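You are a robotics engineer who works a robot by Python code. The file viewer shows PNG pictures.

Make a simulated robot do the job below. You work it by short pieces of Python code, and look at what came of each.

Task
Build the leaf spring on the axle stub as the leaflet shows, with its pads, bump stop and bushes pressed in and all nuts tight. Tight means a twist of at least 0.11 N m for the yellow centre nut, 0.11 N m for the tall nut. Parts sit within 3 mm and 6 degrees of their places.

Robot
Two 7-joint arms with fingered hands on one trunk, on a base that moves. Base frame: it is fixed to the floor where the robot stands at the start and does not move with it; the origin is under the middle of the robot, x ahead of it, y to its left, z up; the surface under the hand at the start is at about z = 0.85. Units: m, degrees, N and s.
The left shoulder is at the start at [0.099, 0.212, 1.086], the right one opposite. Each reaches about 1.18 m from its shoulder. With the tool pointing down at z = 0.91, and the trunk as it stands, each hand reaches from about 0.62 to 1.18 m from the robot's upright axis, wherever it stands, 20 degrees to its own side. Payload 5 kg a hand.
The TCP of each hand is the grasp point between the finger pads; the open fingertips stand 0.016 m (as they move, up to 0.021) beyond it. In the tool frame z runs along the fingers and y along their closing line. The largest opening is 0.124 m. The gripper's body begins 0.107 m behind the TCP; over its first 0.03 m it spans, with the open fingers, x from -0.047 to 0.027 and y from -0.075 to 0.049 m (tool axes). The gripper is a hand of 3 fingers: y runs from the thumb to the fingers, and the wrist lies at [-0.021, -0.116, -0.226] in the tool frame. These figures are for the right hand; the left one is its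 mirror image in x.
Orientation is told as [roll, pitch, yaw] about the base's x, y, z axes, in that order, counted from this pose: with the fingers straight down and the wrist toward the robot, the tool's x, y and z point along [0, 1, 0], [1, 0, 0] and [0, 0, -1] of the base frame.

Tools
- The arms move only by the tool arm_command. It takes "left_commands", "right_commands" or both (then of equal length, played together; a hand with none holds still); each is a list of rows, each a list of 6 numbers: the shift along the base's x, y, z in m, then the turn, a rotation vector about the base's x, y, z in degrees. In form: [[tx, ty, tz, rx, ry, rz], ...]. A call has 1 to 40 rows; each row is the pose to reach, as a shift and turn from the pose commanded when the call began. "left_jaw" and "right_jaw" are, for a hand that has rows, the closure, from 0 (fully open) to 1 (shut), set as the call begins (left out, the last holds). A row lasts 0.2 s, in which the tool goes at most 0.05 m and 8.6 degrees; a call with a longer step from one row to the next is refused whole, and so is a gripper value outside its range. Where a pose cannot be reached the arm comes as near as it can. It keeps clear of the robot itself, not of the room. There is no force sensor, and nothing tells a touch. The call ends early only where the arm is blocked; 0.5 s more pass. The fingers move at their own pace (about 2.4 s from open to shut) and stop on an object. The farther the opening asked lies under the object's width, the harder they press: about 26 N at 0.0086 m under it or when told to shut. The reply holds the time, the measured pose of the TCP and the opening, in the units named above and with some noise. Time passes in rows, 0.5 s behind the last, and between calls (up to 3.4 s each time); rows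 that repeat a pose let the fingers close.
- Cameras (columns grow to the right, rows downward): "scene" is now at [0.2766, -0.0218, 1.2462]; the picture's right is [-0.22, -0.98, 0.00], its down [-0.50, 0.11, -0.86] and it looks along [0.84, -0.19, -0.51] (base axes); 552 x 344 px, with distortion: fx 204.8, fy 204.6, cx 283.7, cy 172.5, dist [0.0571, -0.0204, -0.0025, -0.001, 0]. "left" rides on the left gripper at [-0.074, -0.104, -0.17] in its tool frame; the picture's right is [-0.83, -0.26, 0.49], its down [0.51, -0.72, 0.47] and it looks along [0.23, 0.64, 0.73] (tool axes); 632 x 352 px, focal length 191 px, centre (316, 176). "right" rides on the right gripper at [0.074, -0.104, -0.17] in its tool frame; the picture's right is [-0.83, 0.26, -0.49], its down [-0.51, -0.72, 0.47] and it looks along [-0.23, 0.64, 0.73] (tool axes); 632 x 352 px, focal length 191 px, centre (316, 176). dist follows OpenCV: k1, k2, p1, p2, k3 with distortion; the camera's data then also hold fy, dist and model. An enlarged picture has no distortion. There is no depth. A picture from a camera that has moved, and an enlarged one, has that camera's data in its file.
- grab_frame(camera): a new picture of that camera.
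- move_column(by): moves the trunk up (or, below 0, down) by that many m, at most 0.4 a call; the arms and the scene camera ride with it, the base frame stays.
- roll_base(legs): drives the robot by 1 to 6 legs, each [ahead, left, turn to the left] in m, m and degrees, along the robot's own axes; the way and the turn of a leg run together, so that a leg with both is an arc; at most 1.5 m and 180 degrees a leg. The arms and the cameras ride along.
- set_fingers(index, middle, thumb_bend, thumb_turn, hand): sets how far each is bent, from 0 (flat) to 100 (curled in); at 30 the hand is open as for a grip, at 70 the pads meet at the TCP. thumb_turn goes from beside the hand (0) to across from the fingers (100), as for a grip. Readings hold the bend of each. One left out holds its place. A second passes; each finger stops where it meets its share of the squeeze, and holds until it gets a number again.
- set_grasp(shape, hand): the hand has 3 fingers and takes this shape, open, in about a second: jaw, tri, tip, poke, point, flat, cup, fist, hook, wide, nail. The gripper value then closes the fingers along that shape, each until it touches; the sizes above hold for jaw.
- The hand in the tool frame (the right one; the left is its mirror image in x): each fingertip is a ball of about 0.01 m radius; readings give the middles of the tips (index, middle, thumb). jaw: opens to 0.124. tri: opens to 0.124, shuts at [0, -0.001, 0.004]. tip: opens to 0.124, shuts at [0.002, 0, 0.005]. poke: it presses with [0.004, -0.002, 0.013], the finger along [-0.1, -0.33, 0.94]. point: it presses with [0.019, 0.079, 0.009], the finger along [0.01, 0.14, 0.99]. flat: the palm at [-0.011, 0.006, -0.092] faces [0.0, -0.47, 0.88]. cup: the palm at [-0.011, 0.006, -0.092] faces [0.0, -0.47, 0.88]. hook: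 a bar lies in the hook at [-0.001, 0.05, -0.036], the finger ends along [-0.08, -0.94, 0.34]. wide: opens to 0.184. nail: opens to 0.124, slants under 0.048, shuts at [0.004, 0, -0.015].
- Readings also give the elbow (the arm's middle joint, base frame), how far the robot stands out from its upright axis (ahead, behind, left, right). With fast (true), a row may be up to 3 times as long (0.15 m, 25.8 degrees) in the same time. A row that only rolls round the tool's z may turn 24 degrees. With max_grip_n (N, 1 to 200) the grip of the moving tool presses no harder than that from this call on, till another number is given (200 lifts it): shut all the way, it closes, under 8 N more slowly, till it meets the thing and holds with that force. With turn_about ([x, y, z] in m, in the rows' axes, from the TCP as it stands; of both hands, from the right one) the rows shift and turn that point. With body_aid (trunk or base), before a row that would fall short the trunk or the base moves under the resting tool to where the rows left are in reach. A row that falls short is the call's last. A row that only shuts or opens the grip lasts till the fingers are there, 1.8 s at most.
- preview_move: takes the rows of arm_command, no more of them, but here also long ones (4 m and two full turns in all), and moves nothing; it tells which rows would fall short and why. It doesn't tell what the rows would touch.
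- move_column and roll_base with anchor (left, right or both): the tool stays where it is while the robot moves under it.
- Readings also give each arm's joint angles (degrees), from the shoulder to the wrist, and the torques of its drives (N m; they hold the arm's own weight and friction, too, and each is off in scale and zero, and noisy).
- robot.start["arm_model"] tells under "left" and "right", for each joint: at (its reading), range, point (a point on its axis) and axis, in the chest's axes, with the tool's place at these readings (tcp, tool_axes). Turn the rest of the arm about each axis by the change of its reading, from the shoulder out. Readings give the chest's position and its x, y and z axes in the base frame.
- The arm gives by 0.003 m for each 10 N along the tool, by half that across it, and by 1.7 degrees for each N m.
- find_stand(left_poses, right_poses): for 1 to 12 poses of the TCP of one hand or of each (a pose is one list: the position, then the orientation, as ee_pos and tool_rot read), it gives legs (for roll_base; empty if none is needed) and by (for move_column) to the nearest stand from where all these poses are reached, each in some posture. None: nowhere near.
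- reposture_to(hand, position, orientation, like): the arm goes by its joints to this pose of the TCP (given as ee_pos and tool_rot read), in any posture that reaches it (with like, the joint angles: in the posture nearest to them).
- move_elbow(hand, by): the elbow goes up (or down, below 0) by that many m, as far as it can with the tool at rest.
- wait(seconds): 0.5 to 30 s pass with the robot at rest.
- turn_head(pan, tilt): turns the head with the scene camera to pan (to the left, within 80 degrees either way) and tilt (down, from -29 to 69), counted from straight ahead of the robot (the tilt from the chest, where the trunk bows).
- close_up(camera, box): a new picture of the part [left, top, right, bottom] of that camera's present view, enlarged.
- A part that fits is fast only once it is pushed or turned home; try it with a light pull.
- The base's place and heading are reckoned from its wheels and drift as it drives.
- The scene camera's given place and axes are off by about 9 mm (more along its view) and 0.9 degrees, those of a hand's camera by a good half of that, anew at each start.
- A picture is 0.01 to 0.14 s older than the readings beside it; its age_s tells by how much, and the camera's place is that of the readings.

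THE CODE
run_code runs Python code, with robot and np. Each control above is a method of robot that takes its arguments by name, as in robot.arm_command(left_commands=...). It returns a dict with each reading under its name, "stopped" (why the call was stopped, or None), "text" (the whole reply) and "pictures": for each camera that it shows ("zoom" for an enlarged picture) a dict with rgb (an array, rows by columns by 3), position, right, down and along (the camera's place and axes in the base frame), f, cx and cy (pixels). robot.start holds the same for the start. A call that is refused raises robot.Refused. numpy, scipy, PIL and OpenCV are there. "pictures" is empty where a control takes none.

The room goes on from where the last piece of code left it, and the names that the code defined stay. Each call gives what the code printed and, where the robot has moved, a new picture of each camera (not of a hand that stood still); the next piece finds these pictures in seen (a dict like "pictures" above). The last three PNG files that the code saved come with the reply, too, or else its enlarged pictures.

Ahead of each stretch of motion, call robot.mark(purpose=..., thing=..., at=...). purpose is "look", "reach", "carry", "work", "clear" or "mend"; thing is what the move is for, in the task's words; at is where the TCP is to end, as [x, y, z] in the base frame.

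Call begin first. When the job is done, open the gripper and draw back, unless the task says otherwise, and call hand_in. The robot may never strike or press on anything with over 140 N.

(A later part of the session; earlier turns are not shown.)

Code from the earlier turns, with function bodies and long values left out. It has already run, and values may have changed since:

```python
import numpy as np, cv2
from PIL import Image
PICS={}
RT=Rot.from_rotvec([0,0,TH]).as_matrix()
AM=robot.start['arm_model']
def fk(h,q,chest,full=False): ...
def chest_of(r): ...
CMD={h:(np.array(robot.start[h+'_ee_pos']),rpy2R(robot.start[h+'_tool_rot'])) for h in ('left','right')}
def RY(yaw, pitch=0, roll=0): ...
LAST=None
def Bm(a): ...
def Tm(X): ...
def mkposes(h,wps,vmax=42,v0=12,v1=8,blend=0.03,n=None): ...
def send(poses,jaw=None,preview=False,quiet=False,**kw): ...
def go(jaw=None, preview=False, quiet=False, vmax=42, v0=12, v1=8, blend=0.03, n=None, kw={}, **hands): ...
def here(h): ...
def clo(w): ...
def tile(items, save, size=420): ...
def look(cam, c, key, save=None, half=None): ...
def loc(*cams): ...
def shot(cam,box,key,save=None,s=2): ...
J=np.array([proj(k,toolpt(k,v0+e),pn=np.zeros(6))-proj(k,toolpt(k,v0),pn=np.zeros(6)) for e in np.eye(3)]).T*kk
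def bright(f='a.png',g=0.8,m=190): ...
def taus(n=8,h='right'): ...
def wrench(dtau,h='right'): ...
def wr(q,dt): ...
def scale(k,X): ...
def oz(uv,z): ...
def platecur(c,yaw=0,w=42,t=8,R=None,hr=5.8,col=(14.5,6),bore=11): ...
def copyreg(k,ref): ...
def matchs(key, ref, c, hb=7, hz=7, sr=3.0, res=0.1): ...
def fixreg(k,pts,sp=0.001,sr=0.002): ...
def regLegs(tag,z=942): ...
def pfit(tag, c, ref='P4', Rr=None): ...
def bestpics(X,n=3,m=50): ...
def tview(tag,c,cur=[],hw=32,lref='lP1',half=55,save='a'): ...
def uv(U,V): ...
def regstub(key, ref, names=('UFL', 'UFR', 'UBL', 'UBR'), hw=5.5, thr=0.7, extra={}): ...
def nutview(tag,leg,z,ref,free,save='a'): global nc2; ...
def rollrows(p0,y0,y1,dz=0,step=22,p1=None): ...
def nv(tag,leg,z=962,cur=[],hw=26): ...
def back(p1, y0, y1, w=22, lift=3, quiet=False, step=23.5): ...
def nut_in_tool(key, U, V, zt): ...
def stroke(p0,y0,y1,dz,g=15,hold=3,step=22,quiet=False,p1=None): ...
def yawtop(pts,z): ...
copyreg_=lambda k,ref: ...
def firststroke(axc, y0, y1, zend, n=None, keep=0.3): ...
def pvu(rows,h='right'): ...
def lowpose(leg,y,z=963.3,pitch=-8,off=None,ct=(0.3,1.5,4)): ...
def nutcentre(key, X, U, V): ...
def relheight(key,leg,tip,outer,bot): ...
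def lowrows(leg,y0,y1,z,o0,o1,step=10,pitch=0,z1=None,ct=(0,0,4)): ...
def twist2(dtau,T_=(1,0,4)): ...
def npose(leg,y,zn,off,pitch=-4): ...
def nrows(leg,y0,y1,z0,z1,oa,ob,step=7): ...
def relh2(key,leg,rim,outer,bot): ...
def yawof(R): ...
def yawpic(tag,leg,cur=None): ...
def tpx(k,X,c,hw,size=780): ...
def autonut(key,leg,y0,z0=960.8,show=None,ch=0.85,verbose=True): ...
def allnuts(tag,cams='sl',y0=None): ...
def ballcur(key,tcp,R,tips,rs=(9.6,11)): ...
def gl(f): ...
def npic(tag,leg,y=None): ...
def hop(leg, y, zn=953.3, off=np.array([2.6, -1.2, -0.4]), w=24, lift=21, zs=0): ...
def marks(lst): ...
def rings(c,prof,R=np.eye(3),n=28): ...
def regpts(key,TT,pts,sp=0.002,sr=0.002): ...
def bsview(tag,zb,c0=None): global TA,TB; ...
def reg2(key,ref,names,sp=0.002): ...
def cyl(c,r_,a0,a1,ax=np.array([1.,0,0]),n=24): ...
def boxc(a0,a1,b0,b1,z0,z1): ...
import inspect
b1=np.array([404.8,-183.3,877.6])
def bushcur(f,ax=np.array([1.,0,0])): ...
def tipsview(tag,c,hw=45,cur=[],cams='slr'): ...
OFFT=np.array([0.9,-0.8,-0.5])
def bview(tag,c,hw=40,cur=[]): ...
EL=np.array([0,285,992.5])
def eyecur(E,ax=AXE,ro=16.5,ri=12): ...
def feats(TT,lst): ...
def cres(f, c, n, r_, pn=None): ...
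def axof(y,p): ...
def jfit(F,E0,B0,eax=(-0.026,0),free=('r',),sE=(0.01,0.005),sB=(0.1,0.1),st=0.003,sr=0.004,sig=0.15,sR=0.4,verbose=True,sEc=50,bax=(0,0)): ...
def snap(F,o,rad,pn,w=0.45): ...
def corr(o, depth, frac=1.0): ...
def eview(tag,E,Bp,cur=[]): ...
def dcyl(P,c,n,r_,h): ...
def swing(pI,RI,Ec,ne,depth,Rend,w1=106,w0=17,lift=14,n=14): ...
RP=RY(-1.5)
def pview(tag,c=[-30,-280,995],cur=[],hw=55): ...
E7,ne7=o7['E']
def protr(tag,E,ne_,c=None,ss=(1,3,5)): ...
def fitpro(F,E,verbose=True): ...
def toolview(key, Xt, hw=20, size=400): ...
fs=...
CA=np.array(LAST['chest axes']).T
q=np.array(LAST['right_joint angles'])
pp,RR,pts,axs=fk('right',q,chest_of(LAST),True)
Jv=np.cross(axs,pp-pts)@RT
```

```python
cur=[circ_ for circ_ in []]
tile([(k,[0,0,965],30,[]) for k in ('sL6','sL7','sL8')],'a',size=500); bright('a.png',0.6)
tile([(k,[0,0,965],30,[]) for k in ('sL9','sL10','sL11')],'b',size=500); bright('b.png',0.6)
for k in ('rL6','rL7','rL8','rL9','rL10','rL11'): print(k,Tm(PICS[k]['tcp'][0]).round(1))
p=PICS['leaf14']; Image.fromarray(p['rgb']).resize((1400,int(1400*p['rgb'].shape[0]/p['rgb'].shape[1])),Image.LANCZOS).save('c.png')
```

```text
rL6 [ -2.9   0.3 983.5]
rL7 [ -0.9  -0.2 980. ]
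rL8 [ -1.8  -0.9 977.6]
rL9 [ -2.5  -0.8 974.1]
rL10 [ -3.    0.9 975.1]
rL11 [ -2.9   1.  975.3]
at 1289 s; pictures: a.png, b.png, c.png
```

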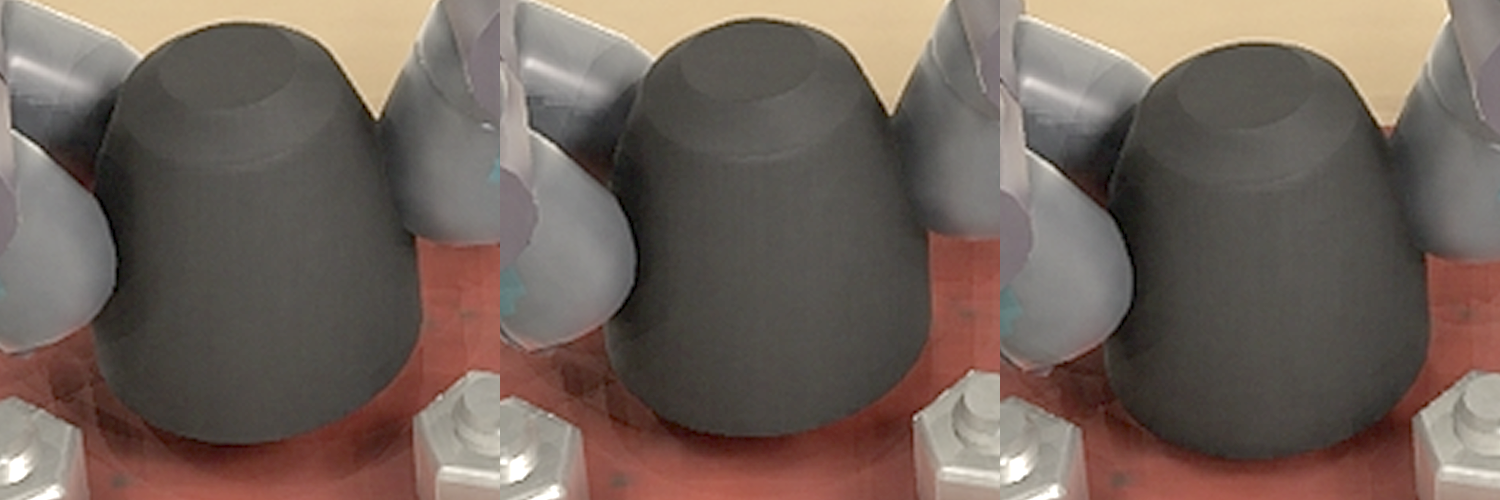

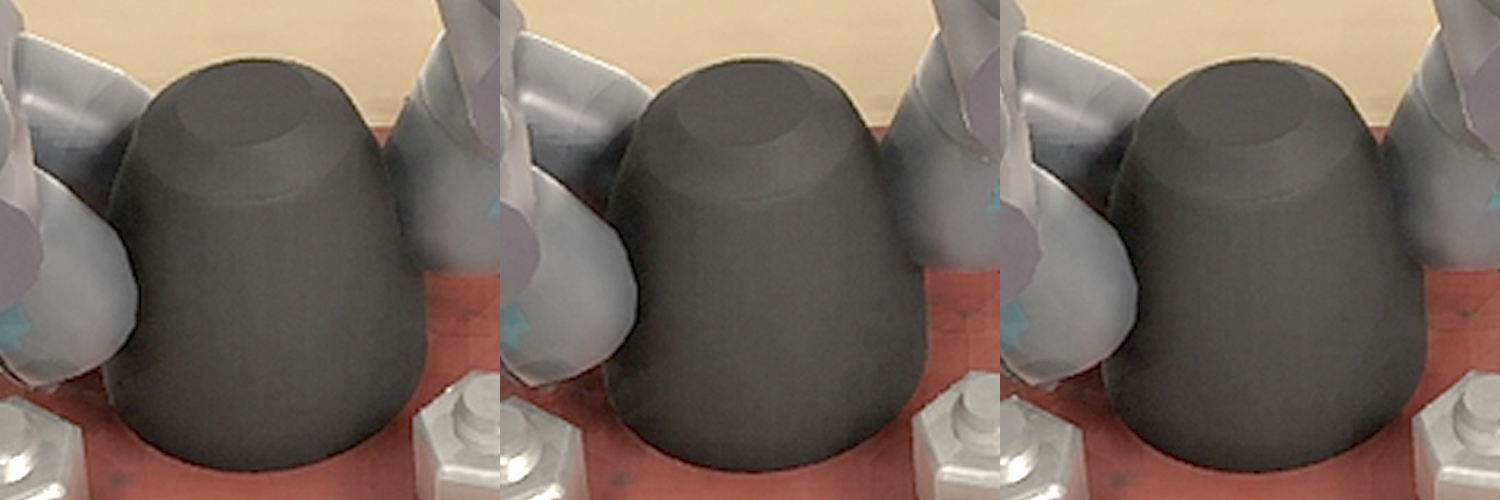

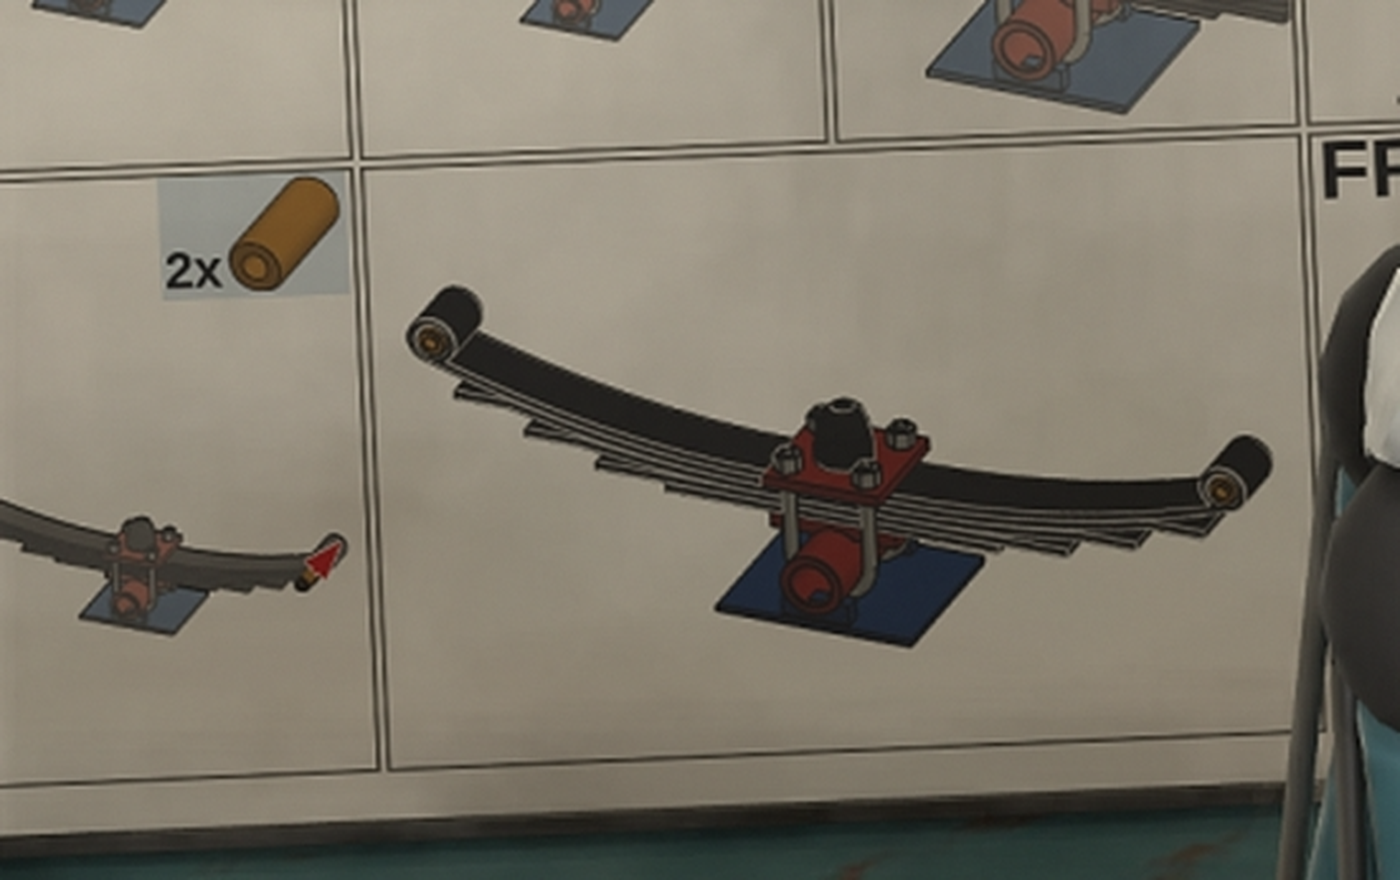

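```python
p1,_=here('right')
r=send({'right':[(Bm(p1+[x,0.05,0]),RP) for x in (-1.2,-2.5)]})
TA=protr('E10',E7,ne7)
```

```text
clock 1289.4 stopped None
right T [ -18.2 -284.3  999.2] rpy [ 0.   0.  -1.7] w 0.0562 tip bend [51.0, 93.0, 51.0, 100.0] 
   tips [[-0.0003, 0.0377, 0.0057], [-0.0128, -0.0038, -0.057], [-0.0002, -0.0397, 0.0032]] 
   q [125.3, 73.6, -61.9, 140.4, 76.1, -92.5, 64.9] tau [18.74, 0.9, 13.21, -4.67, -1.03, 0.49, 0.16] elbow [-0.314 -0.68   1.083]
autoreg [('scene', 23)]
at 1289 s; pictures: scene, a.png
```

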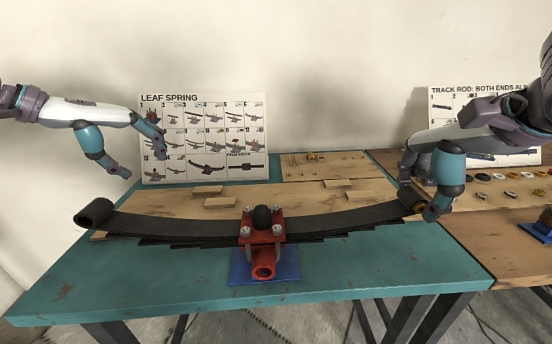

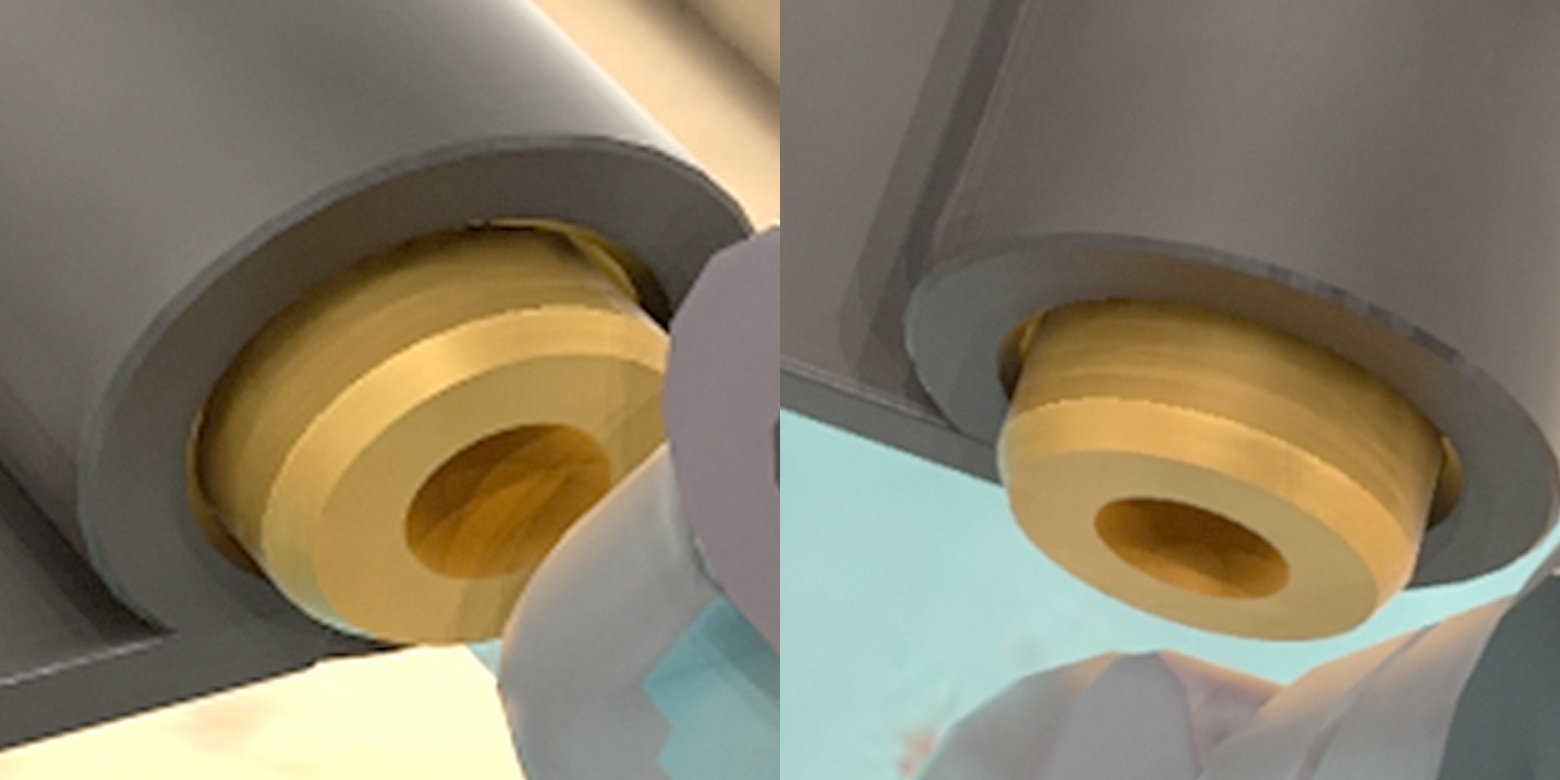

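```python
p1,_=here('right'); print(p1)
robot.mark(purpose='mend',thing='back the first orange bush out and press it home again',at=list(Bm(p1+[-4,0,0])))
r=send({'right':[(Bm(p1+[x,0.05,z]),RP) for x,z in ((-1.5,-0.3),(-3,-0.6),(-4.2,-0.8))]})
TA=pview('E11',c=[-18,-280,997],hw=50)
```

```text
[ -18.1005 -283.9193  998.0562]
clock 1290.4 stopped None
right T [ -22.4 -283.4  997.8] rpy [ 0.   0.  -1.7] w 0.0568 tip bend [51.0, 93.0, 51.0, 100.0] 
   tips [[-0.0003, 0.0377, 0.0057], [-0.0128, -0.0038, -0.057], [-0.0002, -0.0397, 0.0032]] 
   q [125.3, 73.7, -61.7, 141.1, 76.2, -92.6, 65.4] tau [19.76, -1.12, 11.96, -4.86, -0.91, 0.43, 0.14] elbow [-0.317 -0.683  1.084]
autoreg [('scene', 23)]
at 1290 s; pictures: scene, right, a.png
```

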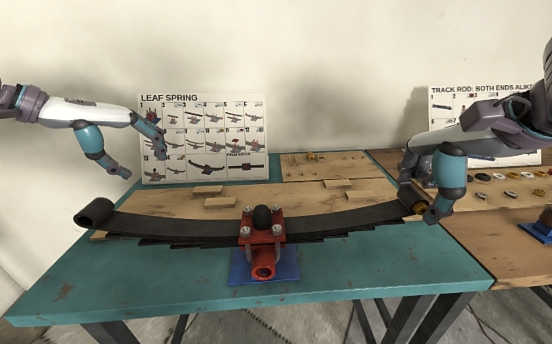

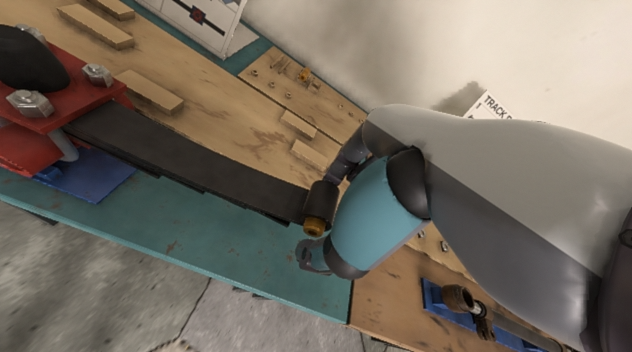

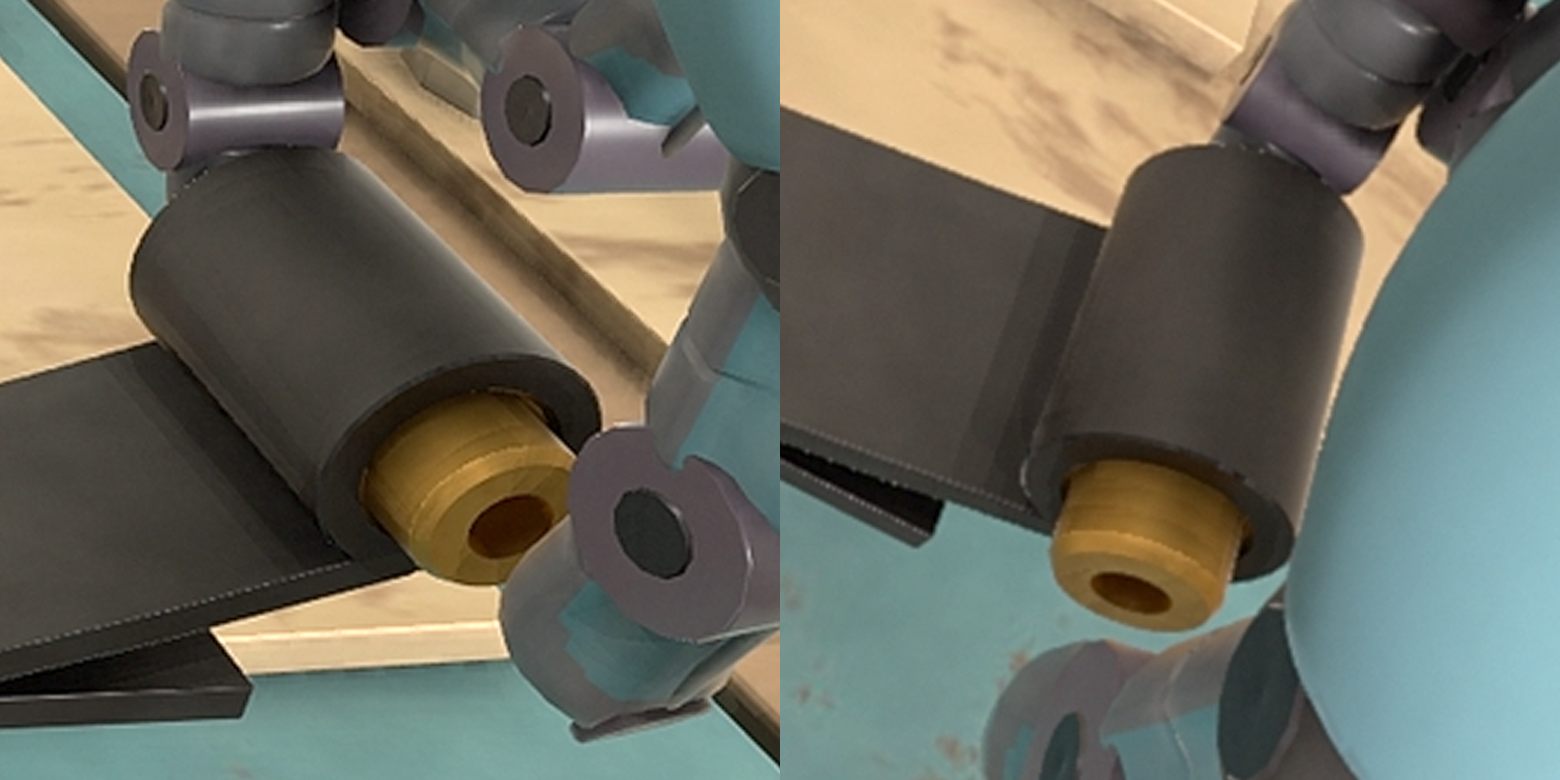

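```python
def axforce(t0,t1,h='right'):
    q=np.array(LAST[h+'_joint angles']); pp,RR,pts,axs=fk(h,q,chest_of(LAST),True); Jv=np.cross(axs,pp-pts)@RT
    w=1/np.array([1,.8,.8,.5,.12,.1,.08]); j=Jv[:,0]*w; return float(j@((np.array(t1)-t0)*w)/(j@j))
p1,_=here('right'); print(p1)
r=send({'right':[(Bm(p1+[x,-0.2,0.6]),RP) for x in (3,6,8.5)]},quiet=True); tau0=np.array(r['right_joint torques']); print(tau0)
m=E7-22*ne7; ks=[]
for i,x in enumerate((11.5,13.5,15.5)):
    pc,_=here('right')
    r=send({'right':[(Bm((pc+p1+[x,-0.3,0.6])/2),RP),(Bm(p1+[x,-0.3,0.6]),RP)]},quiet=True); F_=axforce(tau0,r['right_joint torques'])
    look('scene',m,'sF%d'%i,half=14); ks.append('sF%d'%i); print(x,round(F_,1),r['right_joint torques'],Tm(r['right_ee_pos']).round(1))
    if F_>2.5: break
loc('scene'); tile([(k,m+[0,2,1],20,[]) for k in ks],'a',size=520); bright('a.png',0.65)
```

```text
[ -22.3005 -283.8693  997.2562]
[19.87  0.58 13.1  -4.81 -1.08  0.39  0.13]
11.5 0.4 [19.91, 0.82, 13.35, -5.9, -1.06, 0.5, -0.02] [ -12.1 -283.7  997.7]
13.5 0.6 [20.35, 1.59, 12.32, -5.48, -1.07, 0.59, 0.1] [  -9.7 -284.2  997.7]
15.5 0.3 [19.24, 1.13, 12.2, -4.93, -1.1, 0.55, 0.03] [  -7.  -284.9  999.7]
autoreg [('scene', 21)]
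at 1294 s; pictures: scene, right, a.png
```

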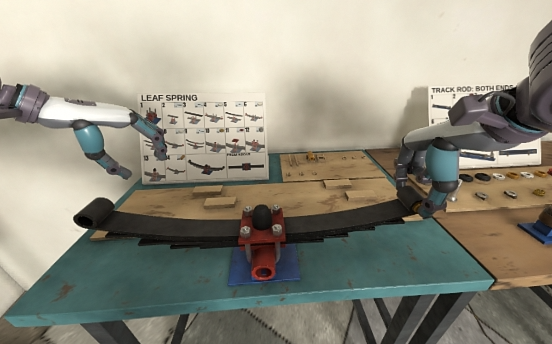

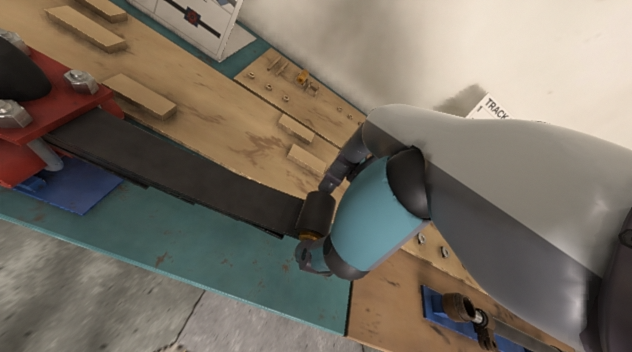

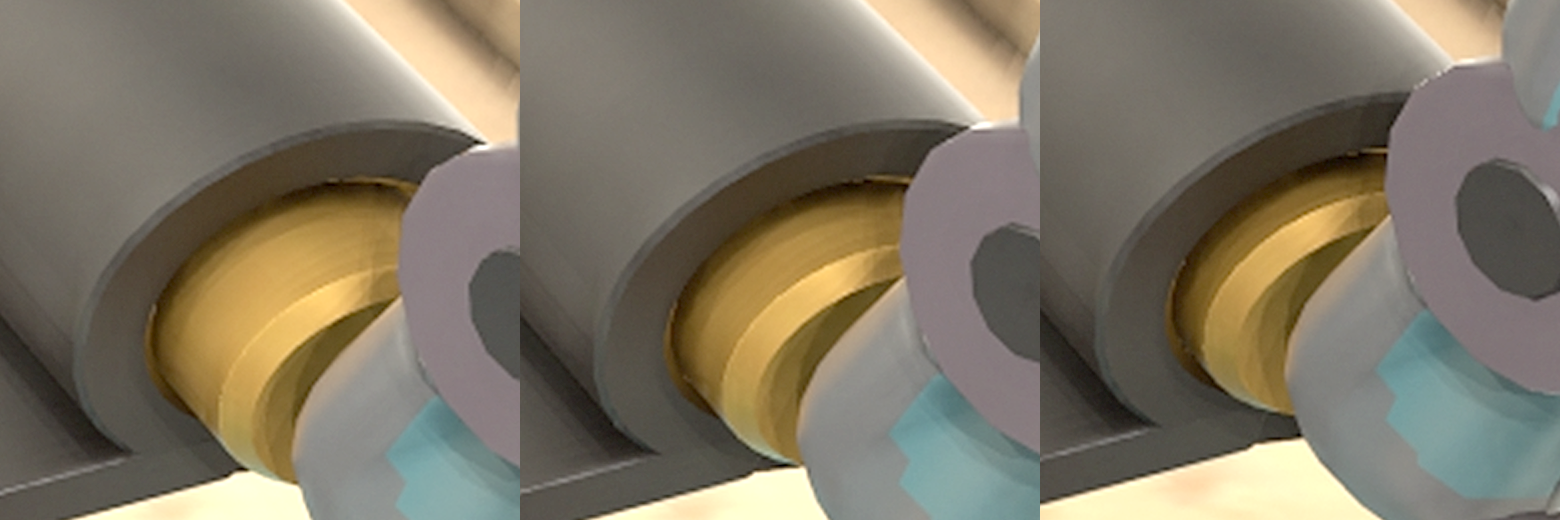

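```python
ks=[]
for i,x in enumerate((16.9,19,21)):
    pc,_=here('right')
    r=send({'right':[(Bm((pc+p1+[x,-0.3,0.3])/2),RP),(Bm(p1+[x,-0.3,0.3]),RP)]},quiet=True); F_=axforce(tau0,r['right_joint torques'])
    loc('scene'); look('scene',m,'sG%d'%i,half=14); ks.append('sG%d'%i); print(x,round(F_,1),r['right_joint torques'],Tm(r['right_ee_pos']).round(1))
    if F_>2.5: break
tile([(k,m+[0,2,1],20,[]) for k in ks],'a',size=520); bright('a.png',0.65)
```

```text
autoreg [('scene', 21)]
16.9 0.5 [20.24, 0.03, 13.14, -5.55, -0.98, 0.63, 0.23] [  -7.  -283.6  997.6]
autoreg [('scene', 24)]
19 0.3 [20.88, 0.69, 13.41, -5.55, -1.05, 0.45, 0.14] [  -3.3 -283.1  998. ]
autoreg [('scene', 23)]
21 0.3 [21.28, -0.29, 13.11, -5.39, -1.09, 0.42, 0.14] [  -2.4 -284.1  997.9]
at 1296 s; pictures: scene, right, a.png
```

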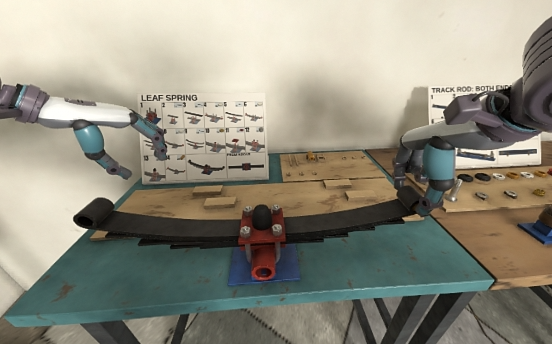

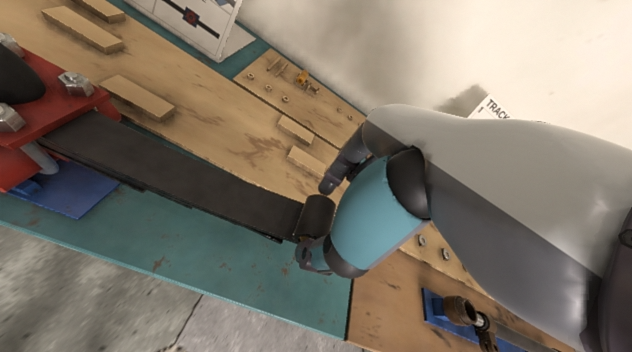

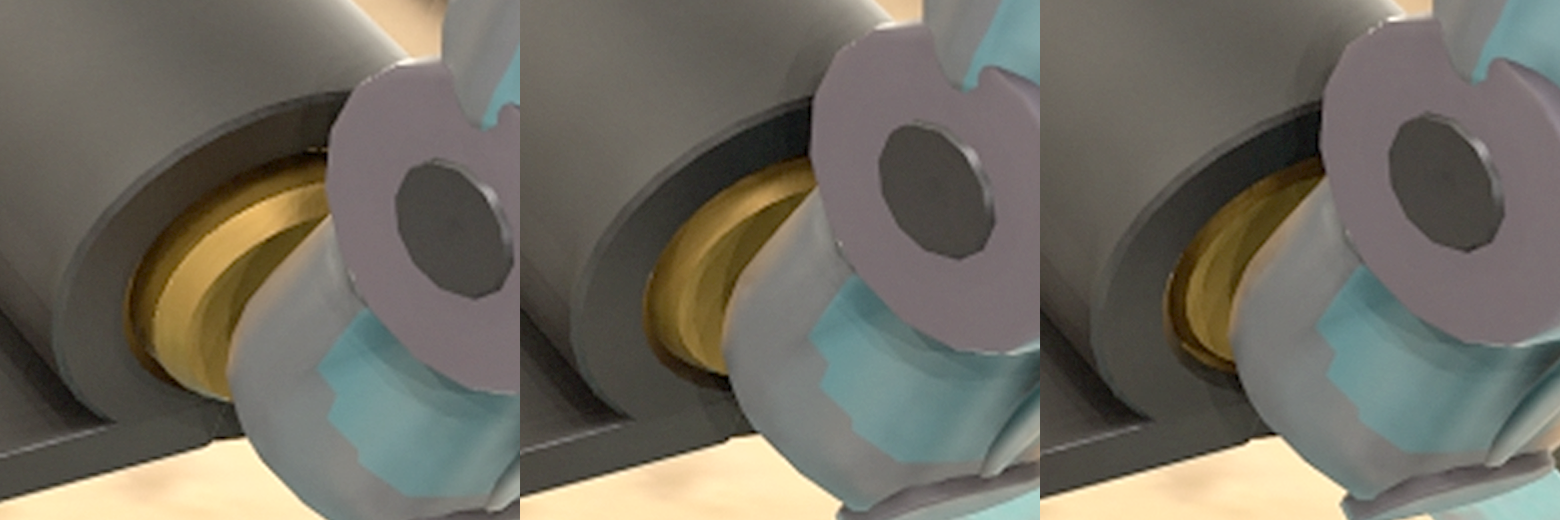

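```python
p1,_=here('right'); print(p1)
r=send({'right':[(Bm(p1+[x,0,0]),RP) for x in (1.2,2.2)]},quiet=True); print(axforce(tau0,r['right_joint torques']))
r=send({'right':[(Bm(p1+[x,0.1,0.3]),RP) for x in (-1,-4,-6.5)]},quiet=True); tau1=np.array(r['right_joint torques']); print(tau1)
loc('scene'); look('scene',m,'sH',half=14); ks=['sH']
for i,x in enumerate((-9.5,-12)):
    pc,_=here('right')
    r=send({'right':[(Bm((pc+p1+[x,0.2,0.3])/2),RP),(Bm(p1+[x,0.2,0.3]),RP)]},quiet=True); F_=axforce(tau1,r['right_joint torques'])
    loc('scene'); look('scene',m,'sH%d'%i,half=14); ks.append('sH%d'%i); print(x,round(F_,1),r['right_joint torques'],Tm(r['right_ee_pos']).round(1))
    if F_<-2.5: break
tile([(k,m+[0,2,1],20,[]) for k in ks],'a',size=520); bright('a.png',0.65)
```

```text
[  -1.3005 -284.1693  997.5562]
-0.08456274922180582
[20.63  0.14 12.38 -5.02 -1.05  0.51  0.07]
autoreg [('scene', 24)]
autoreg [('scene', 23)]
-9.5 0.2 [20.76, 0.74, 12.98, -5.41, -1.04, 0.52, 0.13] [ -12.7 -282.5  999. ]
autoreg [('scene', 24)]
-12 -0.1 [19.71, 0.91, 13.53, -5.09, -1.06, 0.41, 0.17] [ -11.9 -284.1  999. ]
at 1299 s; pictures: scene, right, a.png
```

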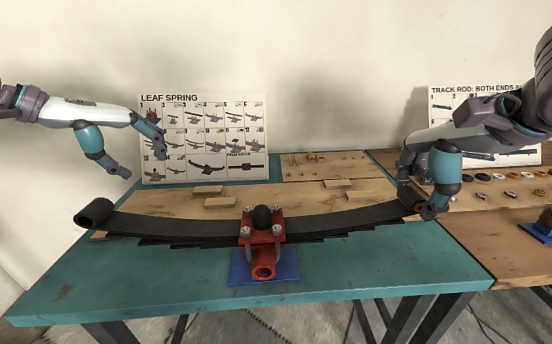

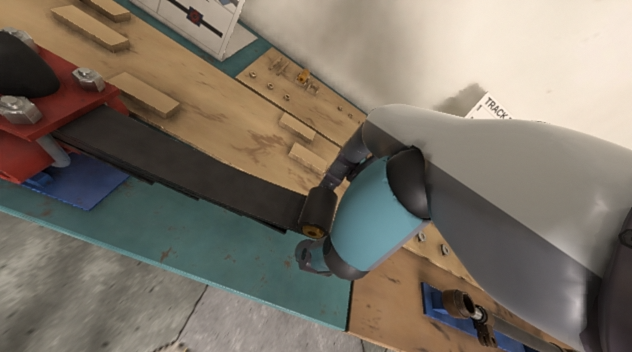

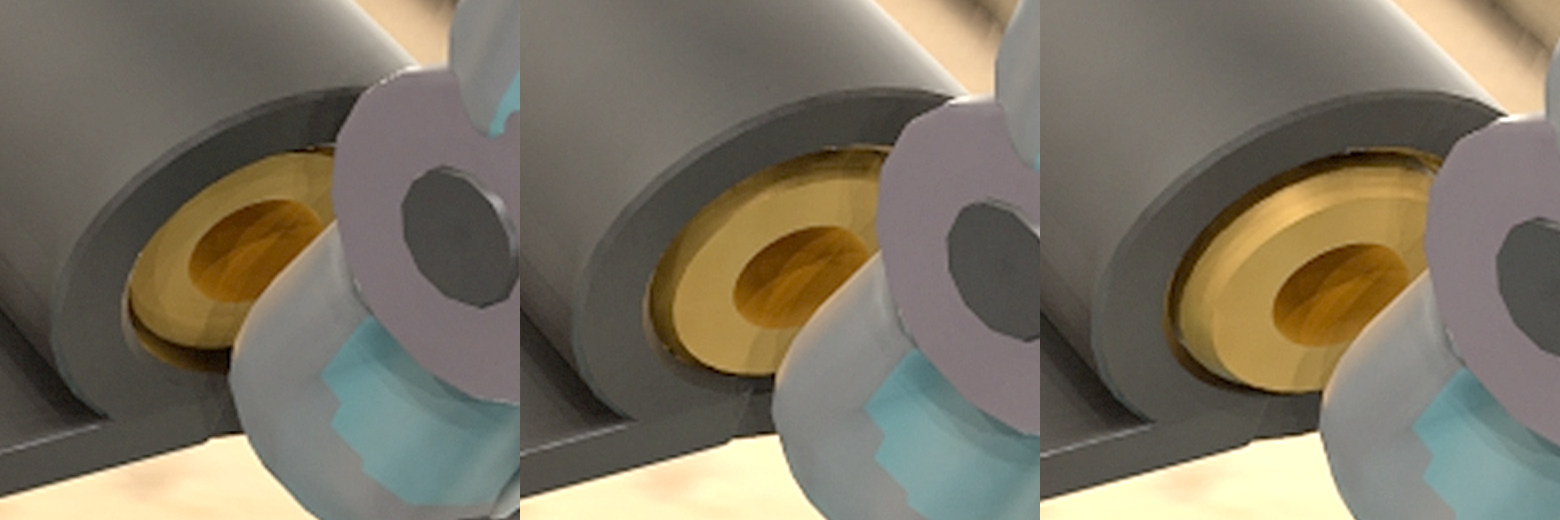

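```python
p1,_=here('right'); print(p1)
r=send({'right':[(Bm(p1+[-0.8,0,0]),RP)]},quiet=True)
RB1=RY(90,0,-15); pL,RL=here('left'); PLO=pL+[-5,195,15]
robot.mark(purpose='reach',thing='second orange bush',at=list(Bm([428,-181,881])))
p1,_=here('right')
rowsR=[(Bm(p1+[1.5,0,0]),RP),(Bm(p1+[3,0,2]),RP)]
CM=CMD['right']; CMD['right']=rowsR[-1]
rest=mkposes('right',[(Bm(p1+[4,0,50]),RP),(Bm([200,-235,1035]),RY(55,0,-8)),(Bm([420,-182,925]),RB1)],40,8,8,0.035); CMD['right']=CM
rowsL=mkposes('left',[(Bm(PLO),RL)],30,8,8,0.03,n=len(rest)-4)
r=send({'right':rowsR+rest,'left':rowsL},preview=True)
```

```text
[ -13.3005 -283.9693  997.8562]
22 rows: every row is in reach
left fingertips at the last pose, as now bent (base frame): [[0.979, 0.339, 1.035], [1.002, 0.347, 1.035], [0.965, 0.414, 1.017]]
right fingertips at the last pose, as now bent (base frame): [[0.996, -0.293, 0.921], [0.976, -0.33, 0.984], [0.965, -0.364, 0.923]]
at 1300 s; pictures: scene
```

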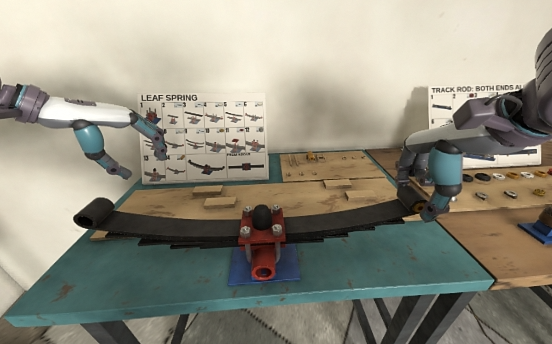

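```python
rowsR=[(Bm(p1+[2,0,0]),RP),(Bm(p1+[4.3,0,2]),RP)]
r=send({'right':rowsR+rest,'left':rowsL})
loc('scene'); look('scene',m,'sH5',half=14)
b1n=b1+[0,1.5,0]
c=[425,-183,895]
look('right',c,'rC0',half=70); look('scene',c,'sC0'); look('left',EL,'lC0',half=45)
tt=here('right')[0]+OFFT; Rt=here('right')[1]; tips=LAST['right_fingertips']
tile([('sH5',m,22,[]),('sC0',c,45,bushcur(b1n)+ballcur('sC0',tt,Rt,tips)),('rC0',c,45,bushcur(b1n)+ballcur('rC0',tt,Rt,tips))],'a',size=530); bright('a.png')
```

```text
clock 1304.6 stopped None
right T [ 420.4 -180.9  926.8] rpy [-14.8   0.3  89.8] w 0.0568 tip bend [51.0, 93.0, 50.0, 100.0] 
   tips [[-0.0002, 0.0376, 0.0047], [-0.0128, -0.0038, -0.057], [-0.0003, -0.0396, 0.003]] 
   q [121.0, 25.4, -62.3, 50.3, 99.1, -79.7, -73.2] tau [48.67, 0.54, 11.92, 4.28, 0.86, 0.42, 0.05] elbow [-0.032 -0.413  1.042]
left T [ 142.2  466.8 1031.1] rpy [ -0.  -15.2 -50.1] w 0.0568 jaw bend [51.0, 52.0, 50.0, 100.0] 
   tips [[-0.0089, 0.0384, 0.0045], [0.0162, 0.0363, 0.0048], [-0.0001, -0.039, 0.0032]] 
   q [-19.8, 97.5, 70.4, 93.5, 128.7, -62.5, -43.1] tau [22.03, 17.99, 15.82, -0.97, 1.13, 1.16, 0.09] elbow [-0.377  0.661  1.117]
autoreg [('scene', 29)]
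at 1305 s; pictures: scene, right, left, a.png
```

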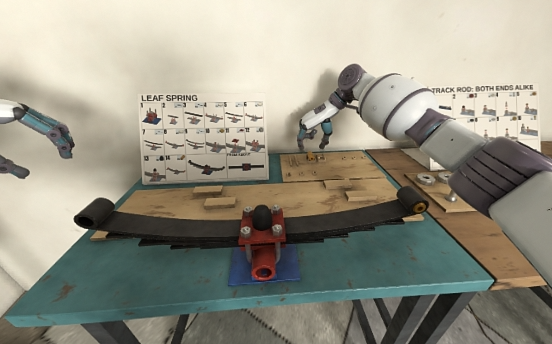

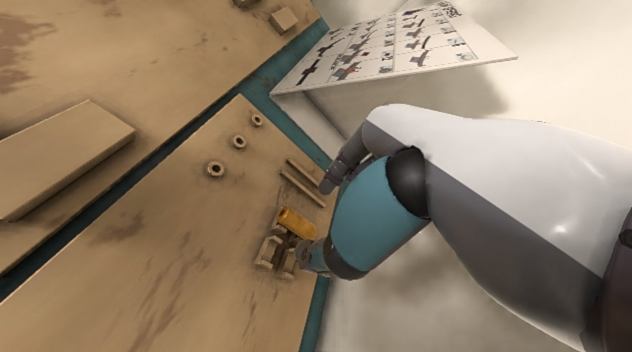

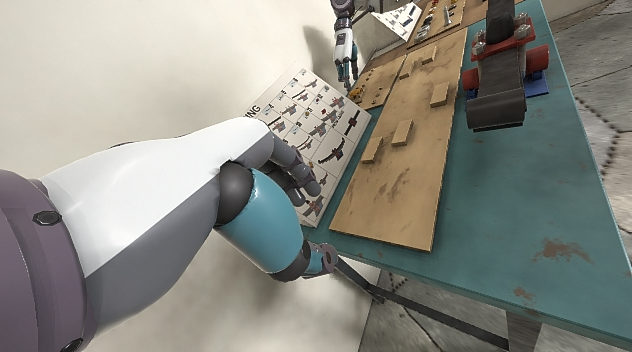

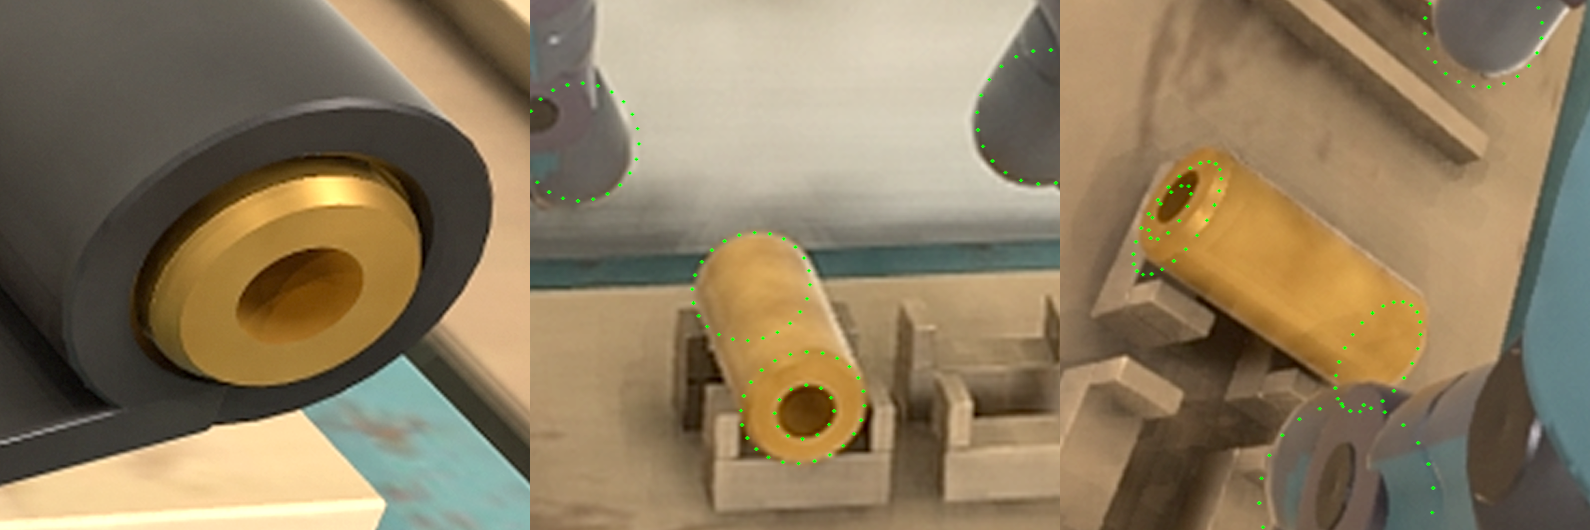

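```python
p=shot('scene',[160,156,188,182],'lf14b'); Image.fromarray(p['rgb']).resize((1500,int(1500*p['rgb'].shape[0]/p['rgb'].shape[1])),Image.LANCZOS).save('a.png')
p=shot('scene',[136,90,272,186],'lfall'); Image.fromarray(p['rgb']).resize((1500,int(1500*p['rgb'].shape[0]/p['rgb'].shape[1])),Image.LANCZOS).save('b.png')
p=shot('right',[290,50,370,95],'lf14r'); Image.fromarray(p['rgb']).resize((1400,int(1400*p['rgb'].shape[0]/p['rgb'].shape[1])),Image.LANCZOS).save('c.png')
```

```text
at 1305 s; pictures: a.png, b.png, c.png
```

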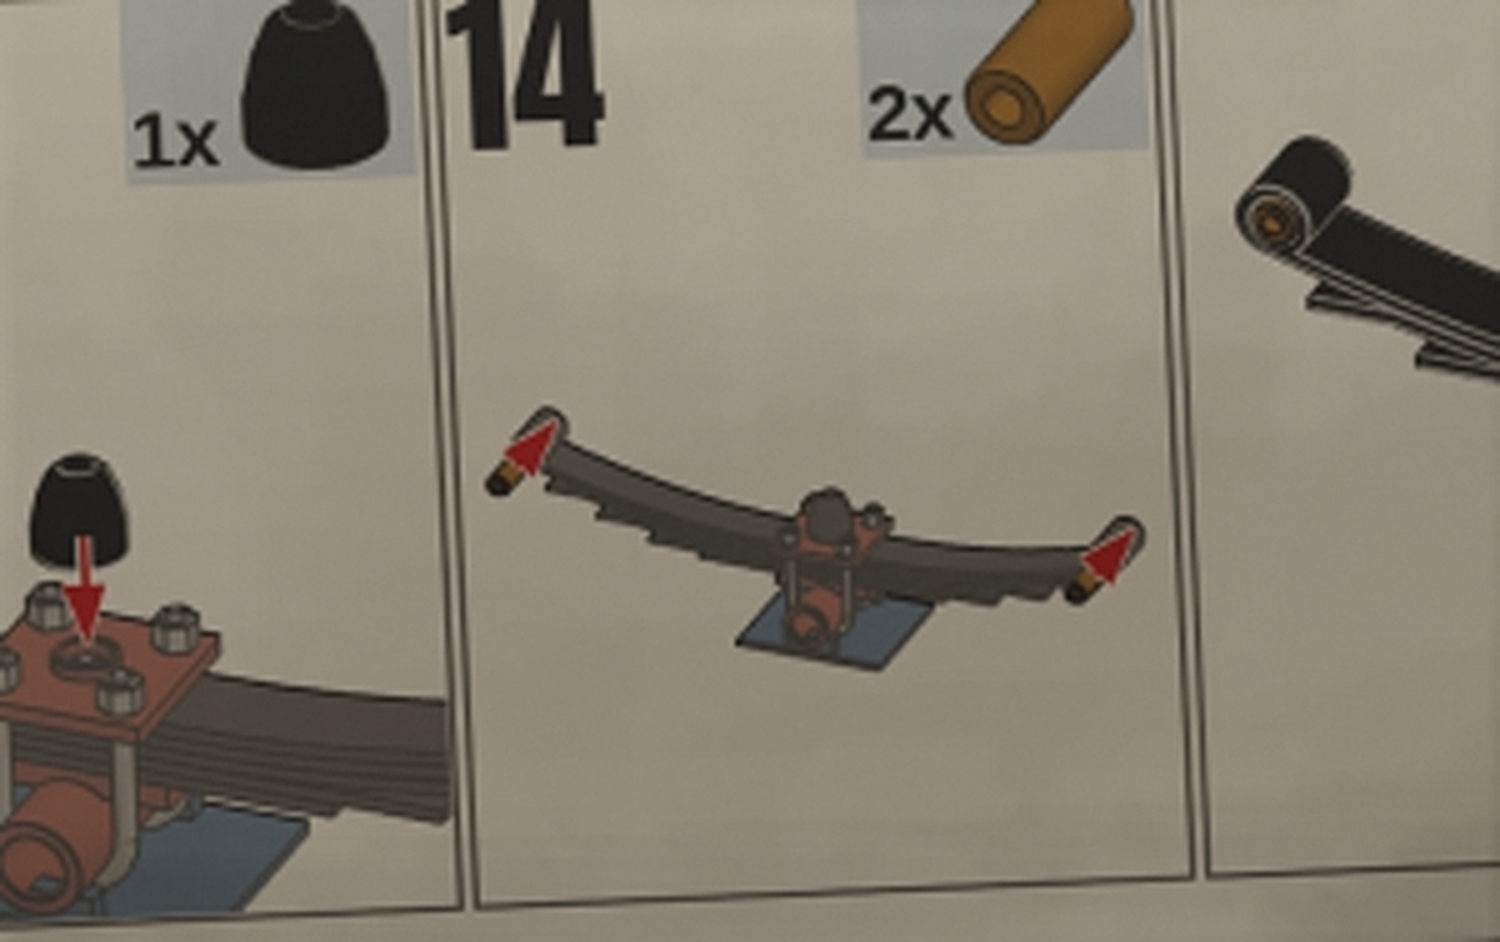

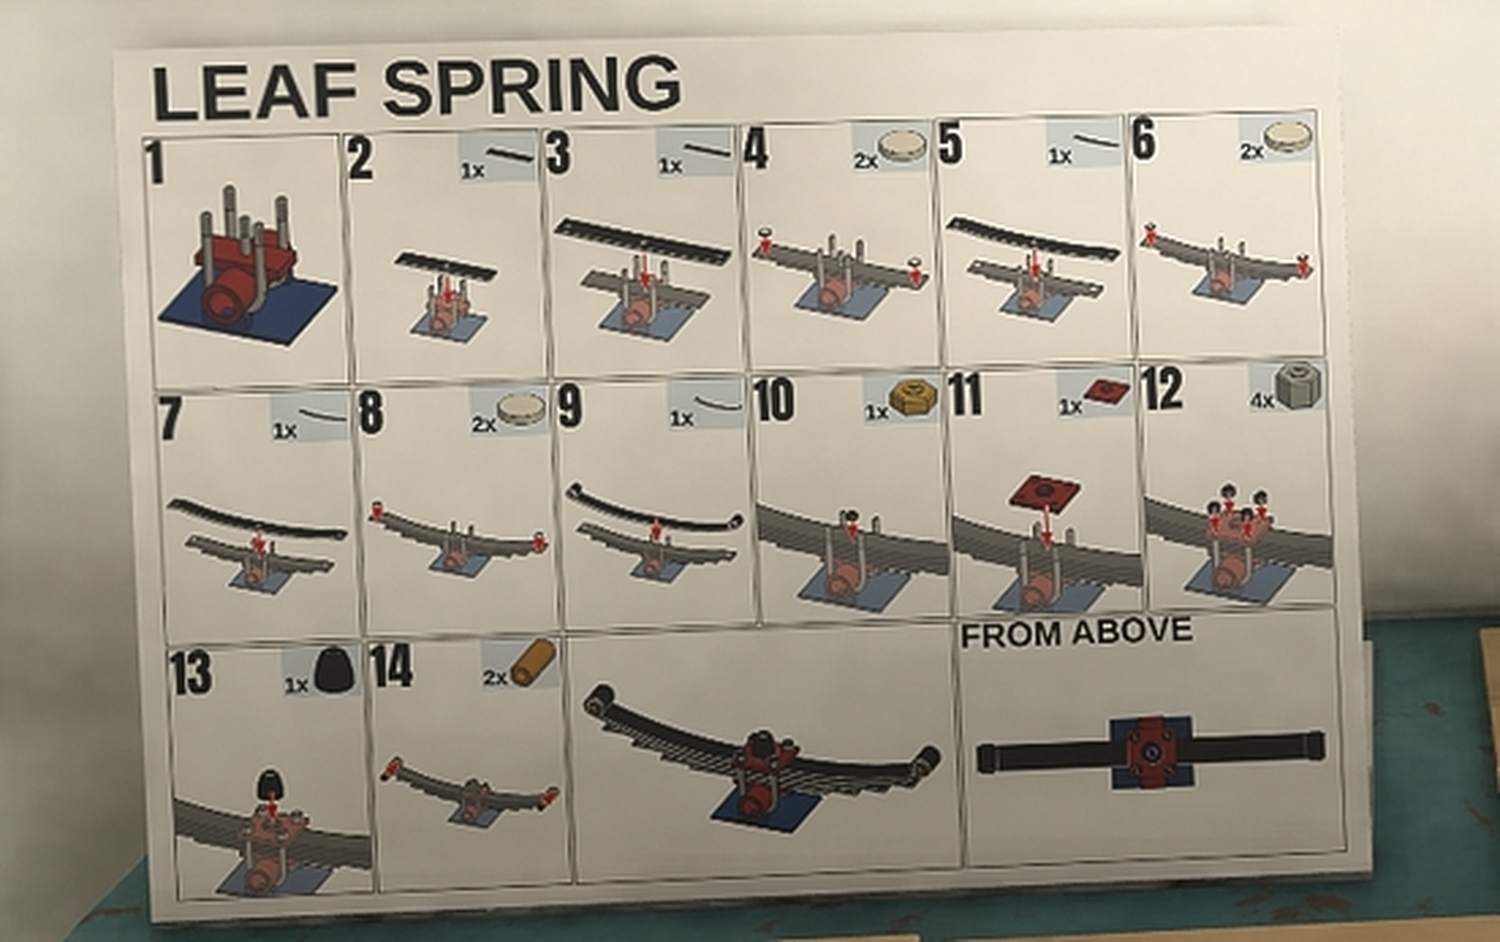

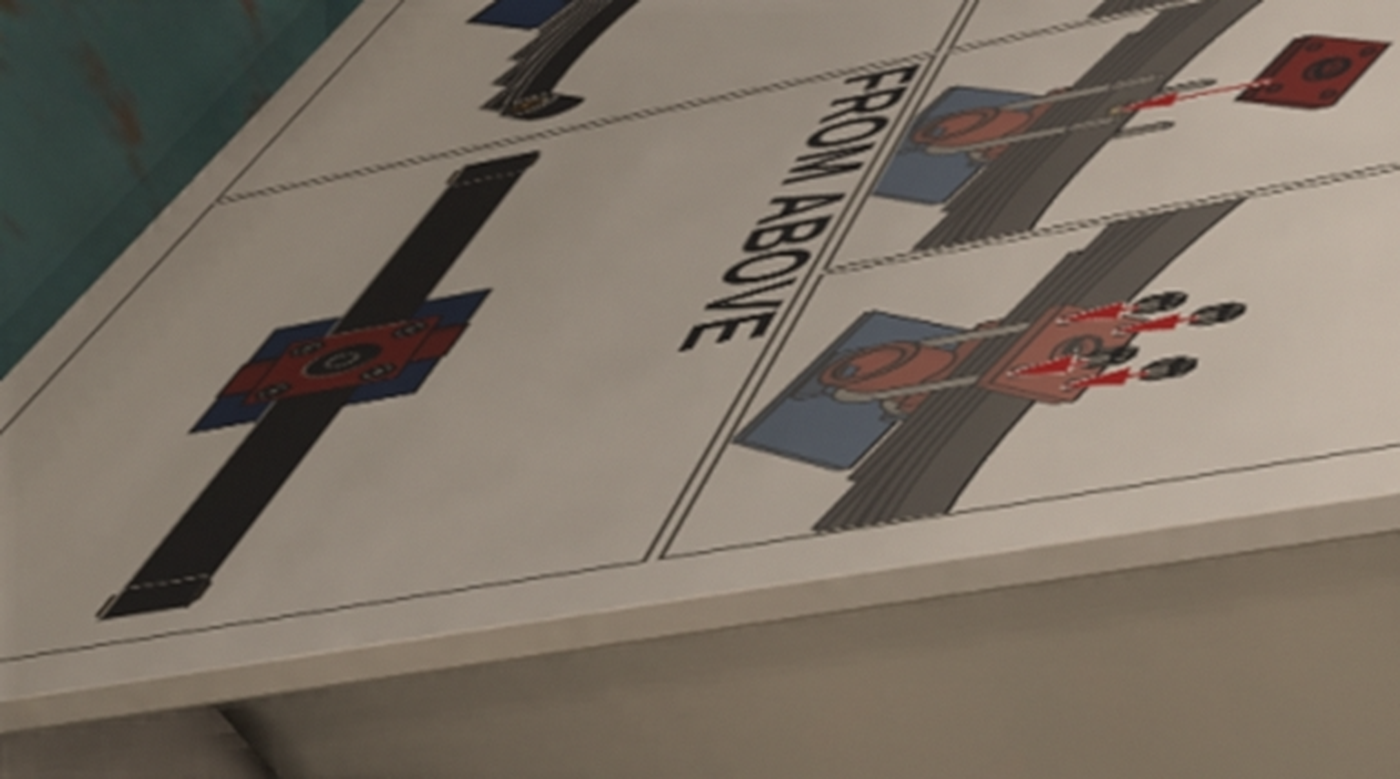

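```python
RB1=RY(90,5,-15)
mid=np.array([428.3,-181.8-0.7,877.6+1.2])
G1=mid-(RB1@np.array([0.5,-1,3.8]))@RT-OFFT; print(G1)
r=go(right=[(G1+[0,0,22],RB1),(G1+[0,0,6],RB1)],jaw={'right':clo(27)},vmax=14,v0=6,v1=4,blend=0.01)
def bview(tag,c,hw=40,cur=[]):
    look('right',c,'r'+tag,half=60); look('scene',c,'s'+tag); look('left',c,'l'+tag)
    tt=here('right')[0]+OFFT; Rt=here('right')[1]; tips=LAST['right_fingertips']
    print('index',(tt+(Rt@np.array(tips[0])*1000)@RT).round(1),'thumb',(tt+(Rt@np.array(tips[2])*1000)@RT).round(1))
    tile([(c_+tag,c,hw,ballcur(c_+tag,tt,Rt,tips)+cur) for c_ in 'slr'],'a',size=530); bright('a.png')
loc('scene'); bview('C1',[425,-183,882],cur=bushcur(b1n))
```

```text
[ 426.8995 -180.3726  882.9983]
clock 1306.1 stopped None
right T [ 425.8 -180.2  889.7] rpy [-14.9   5.2  89.8] w 0.0277 tip bend [62.0, 93.0, 61.0, 100.0] 
   tips [[0.0017, 0.0208, 0.0051], [-0.0135, -0.0041, -0.0579], [-0.0002, -0.0224, 0.0031]] 
   q [120.2, 23.8, -64.3, 49.2, 95.3, -79.1, -73.9] tau [50.31, 0.65, 12.3, 4.61, 0.97, 0.39, 0.13] elbow [-0.03  -0.398  1.034]
autoreg [('scene', 29)]
index [ 427.5 -160.9  881.3] thumb [ 428.8 -203.7  887.5]
at 1306 s; pictures: scene, right, a.png
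```

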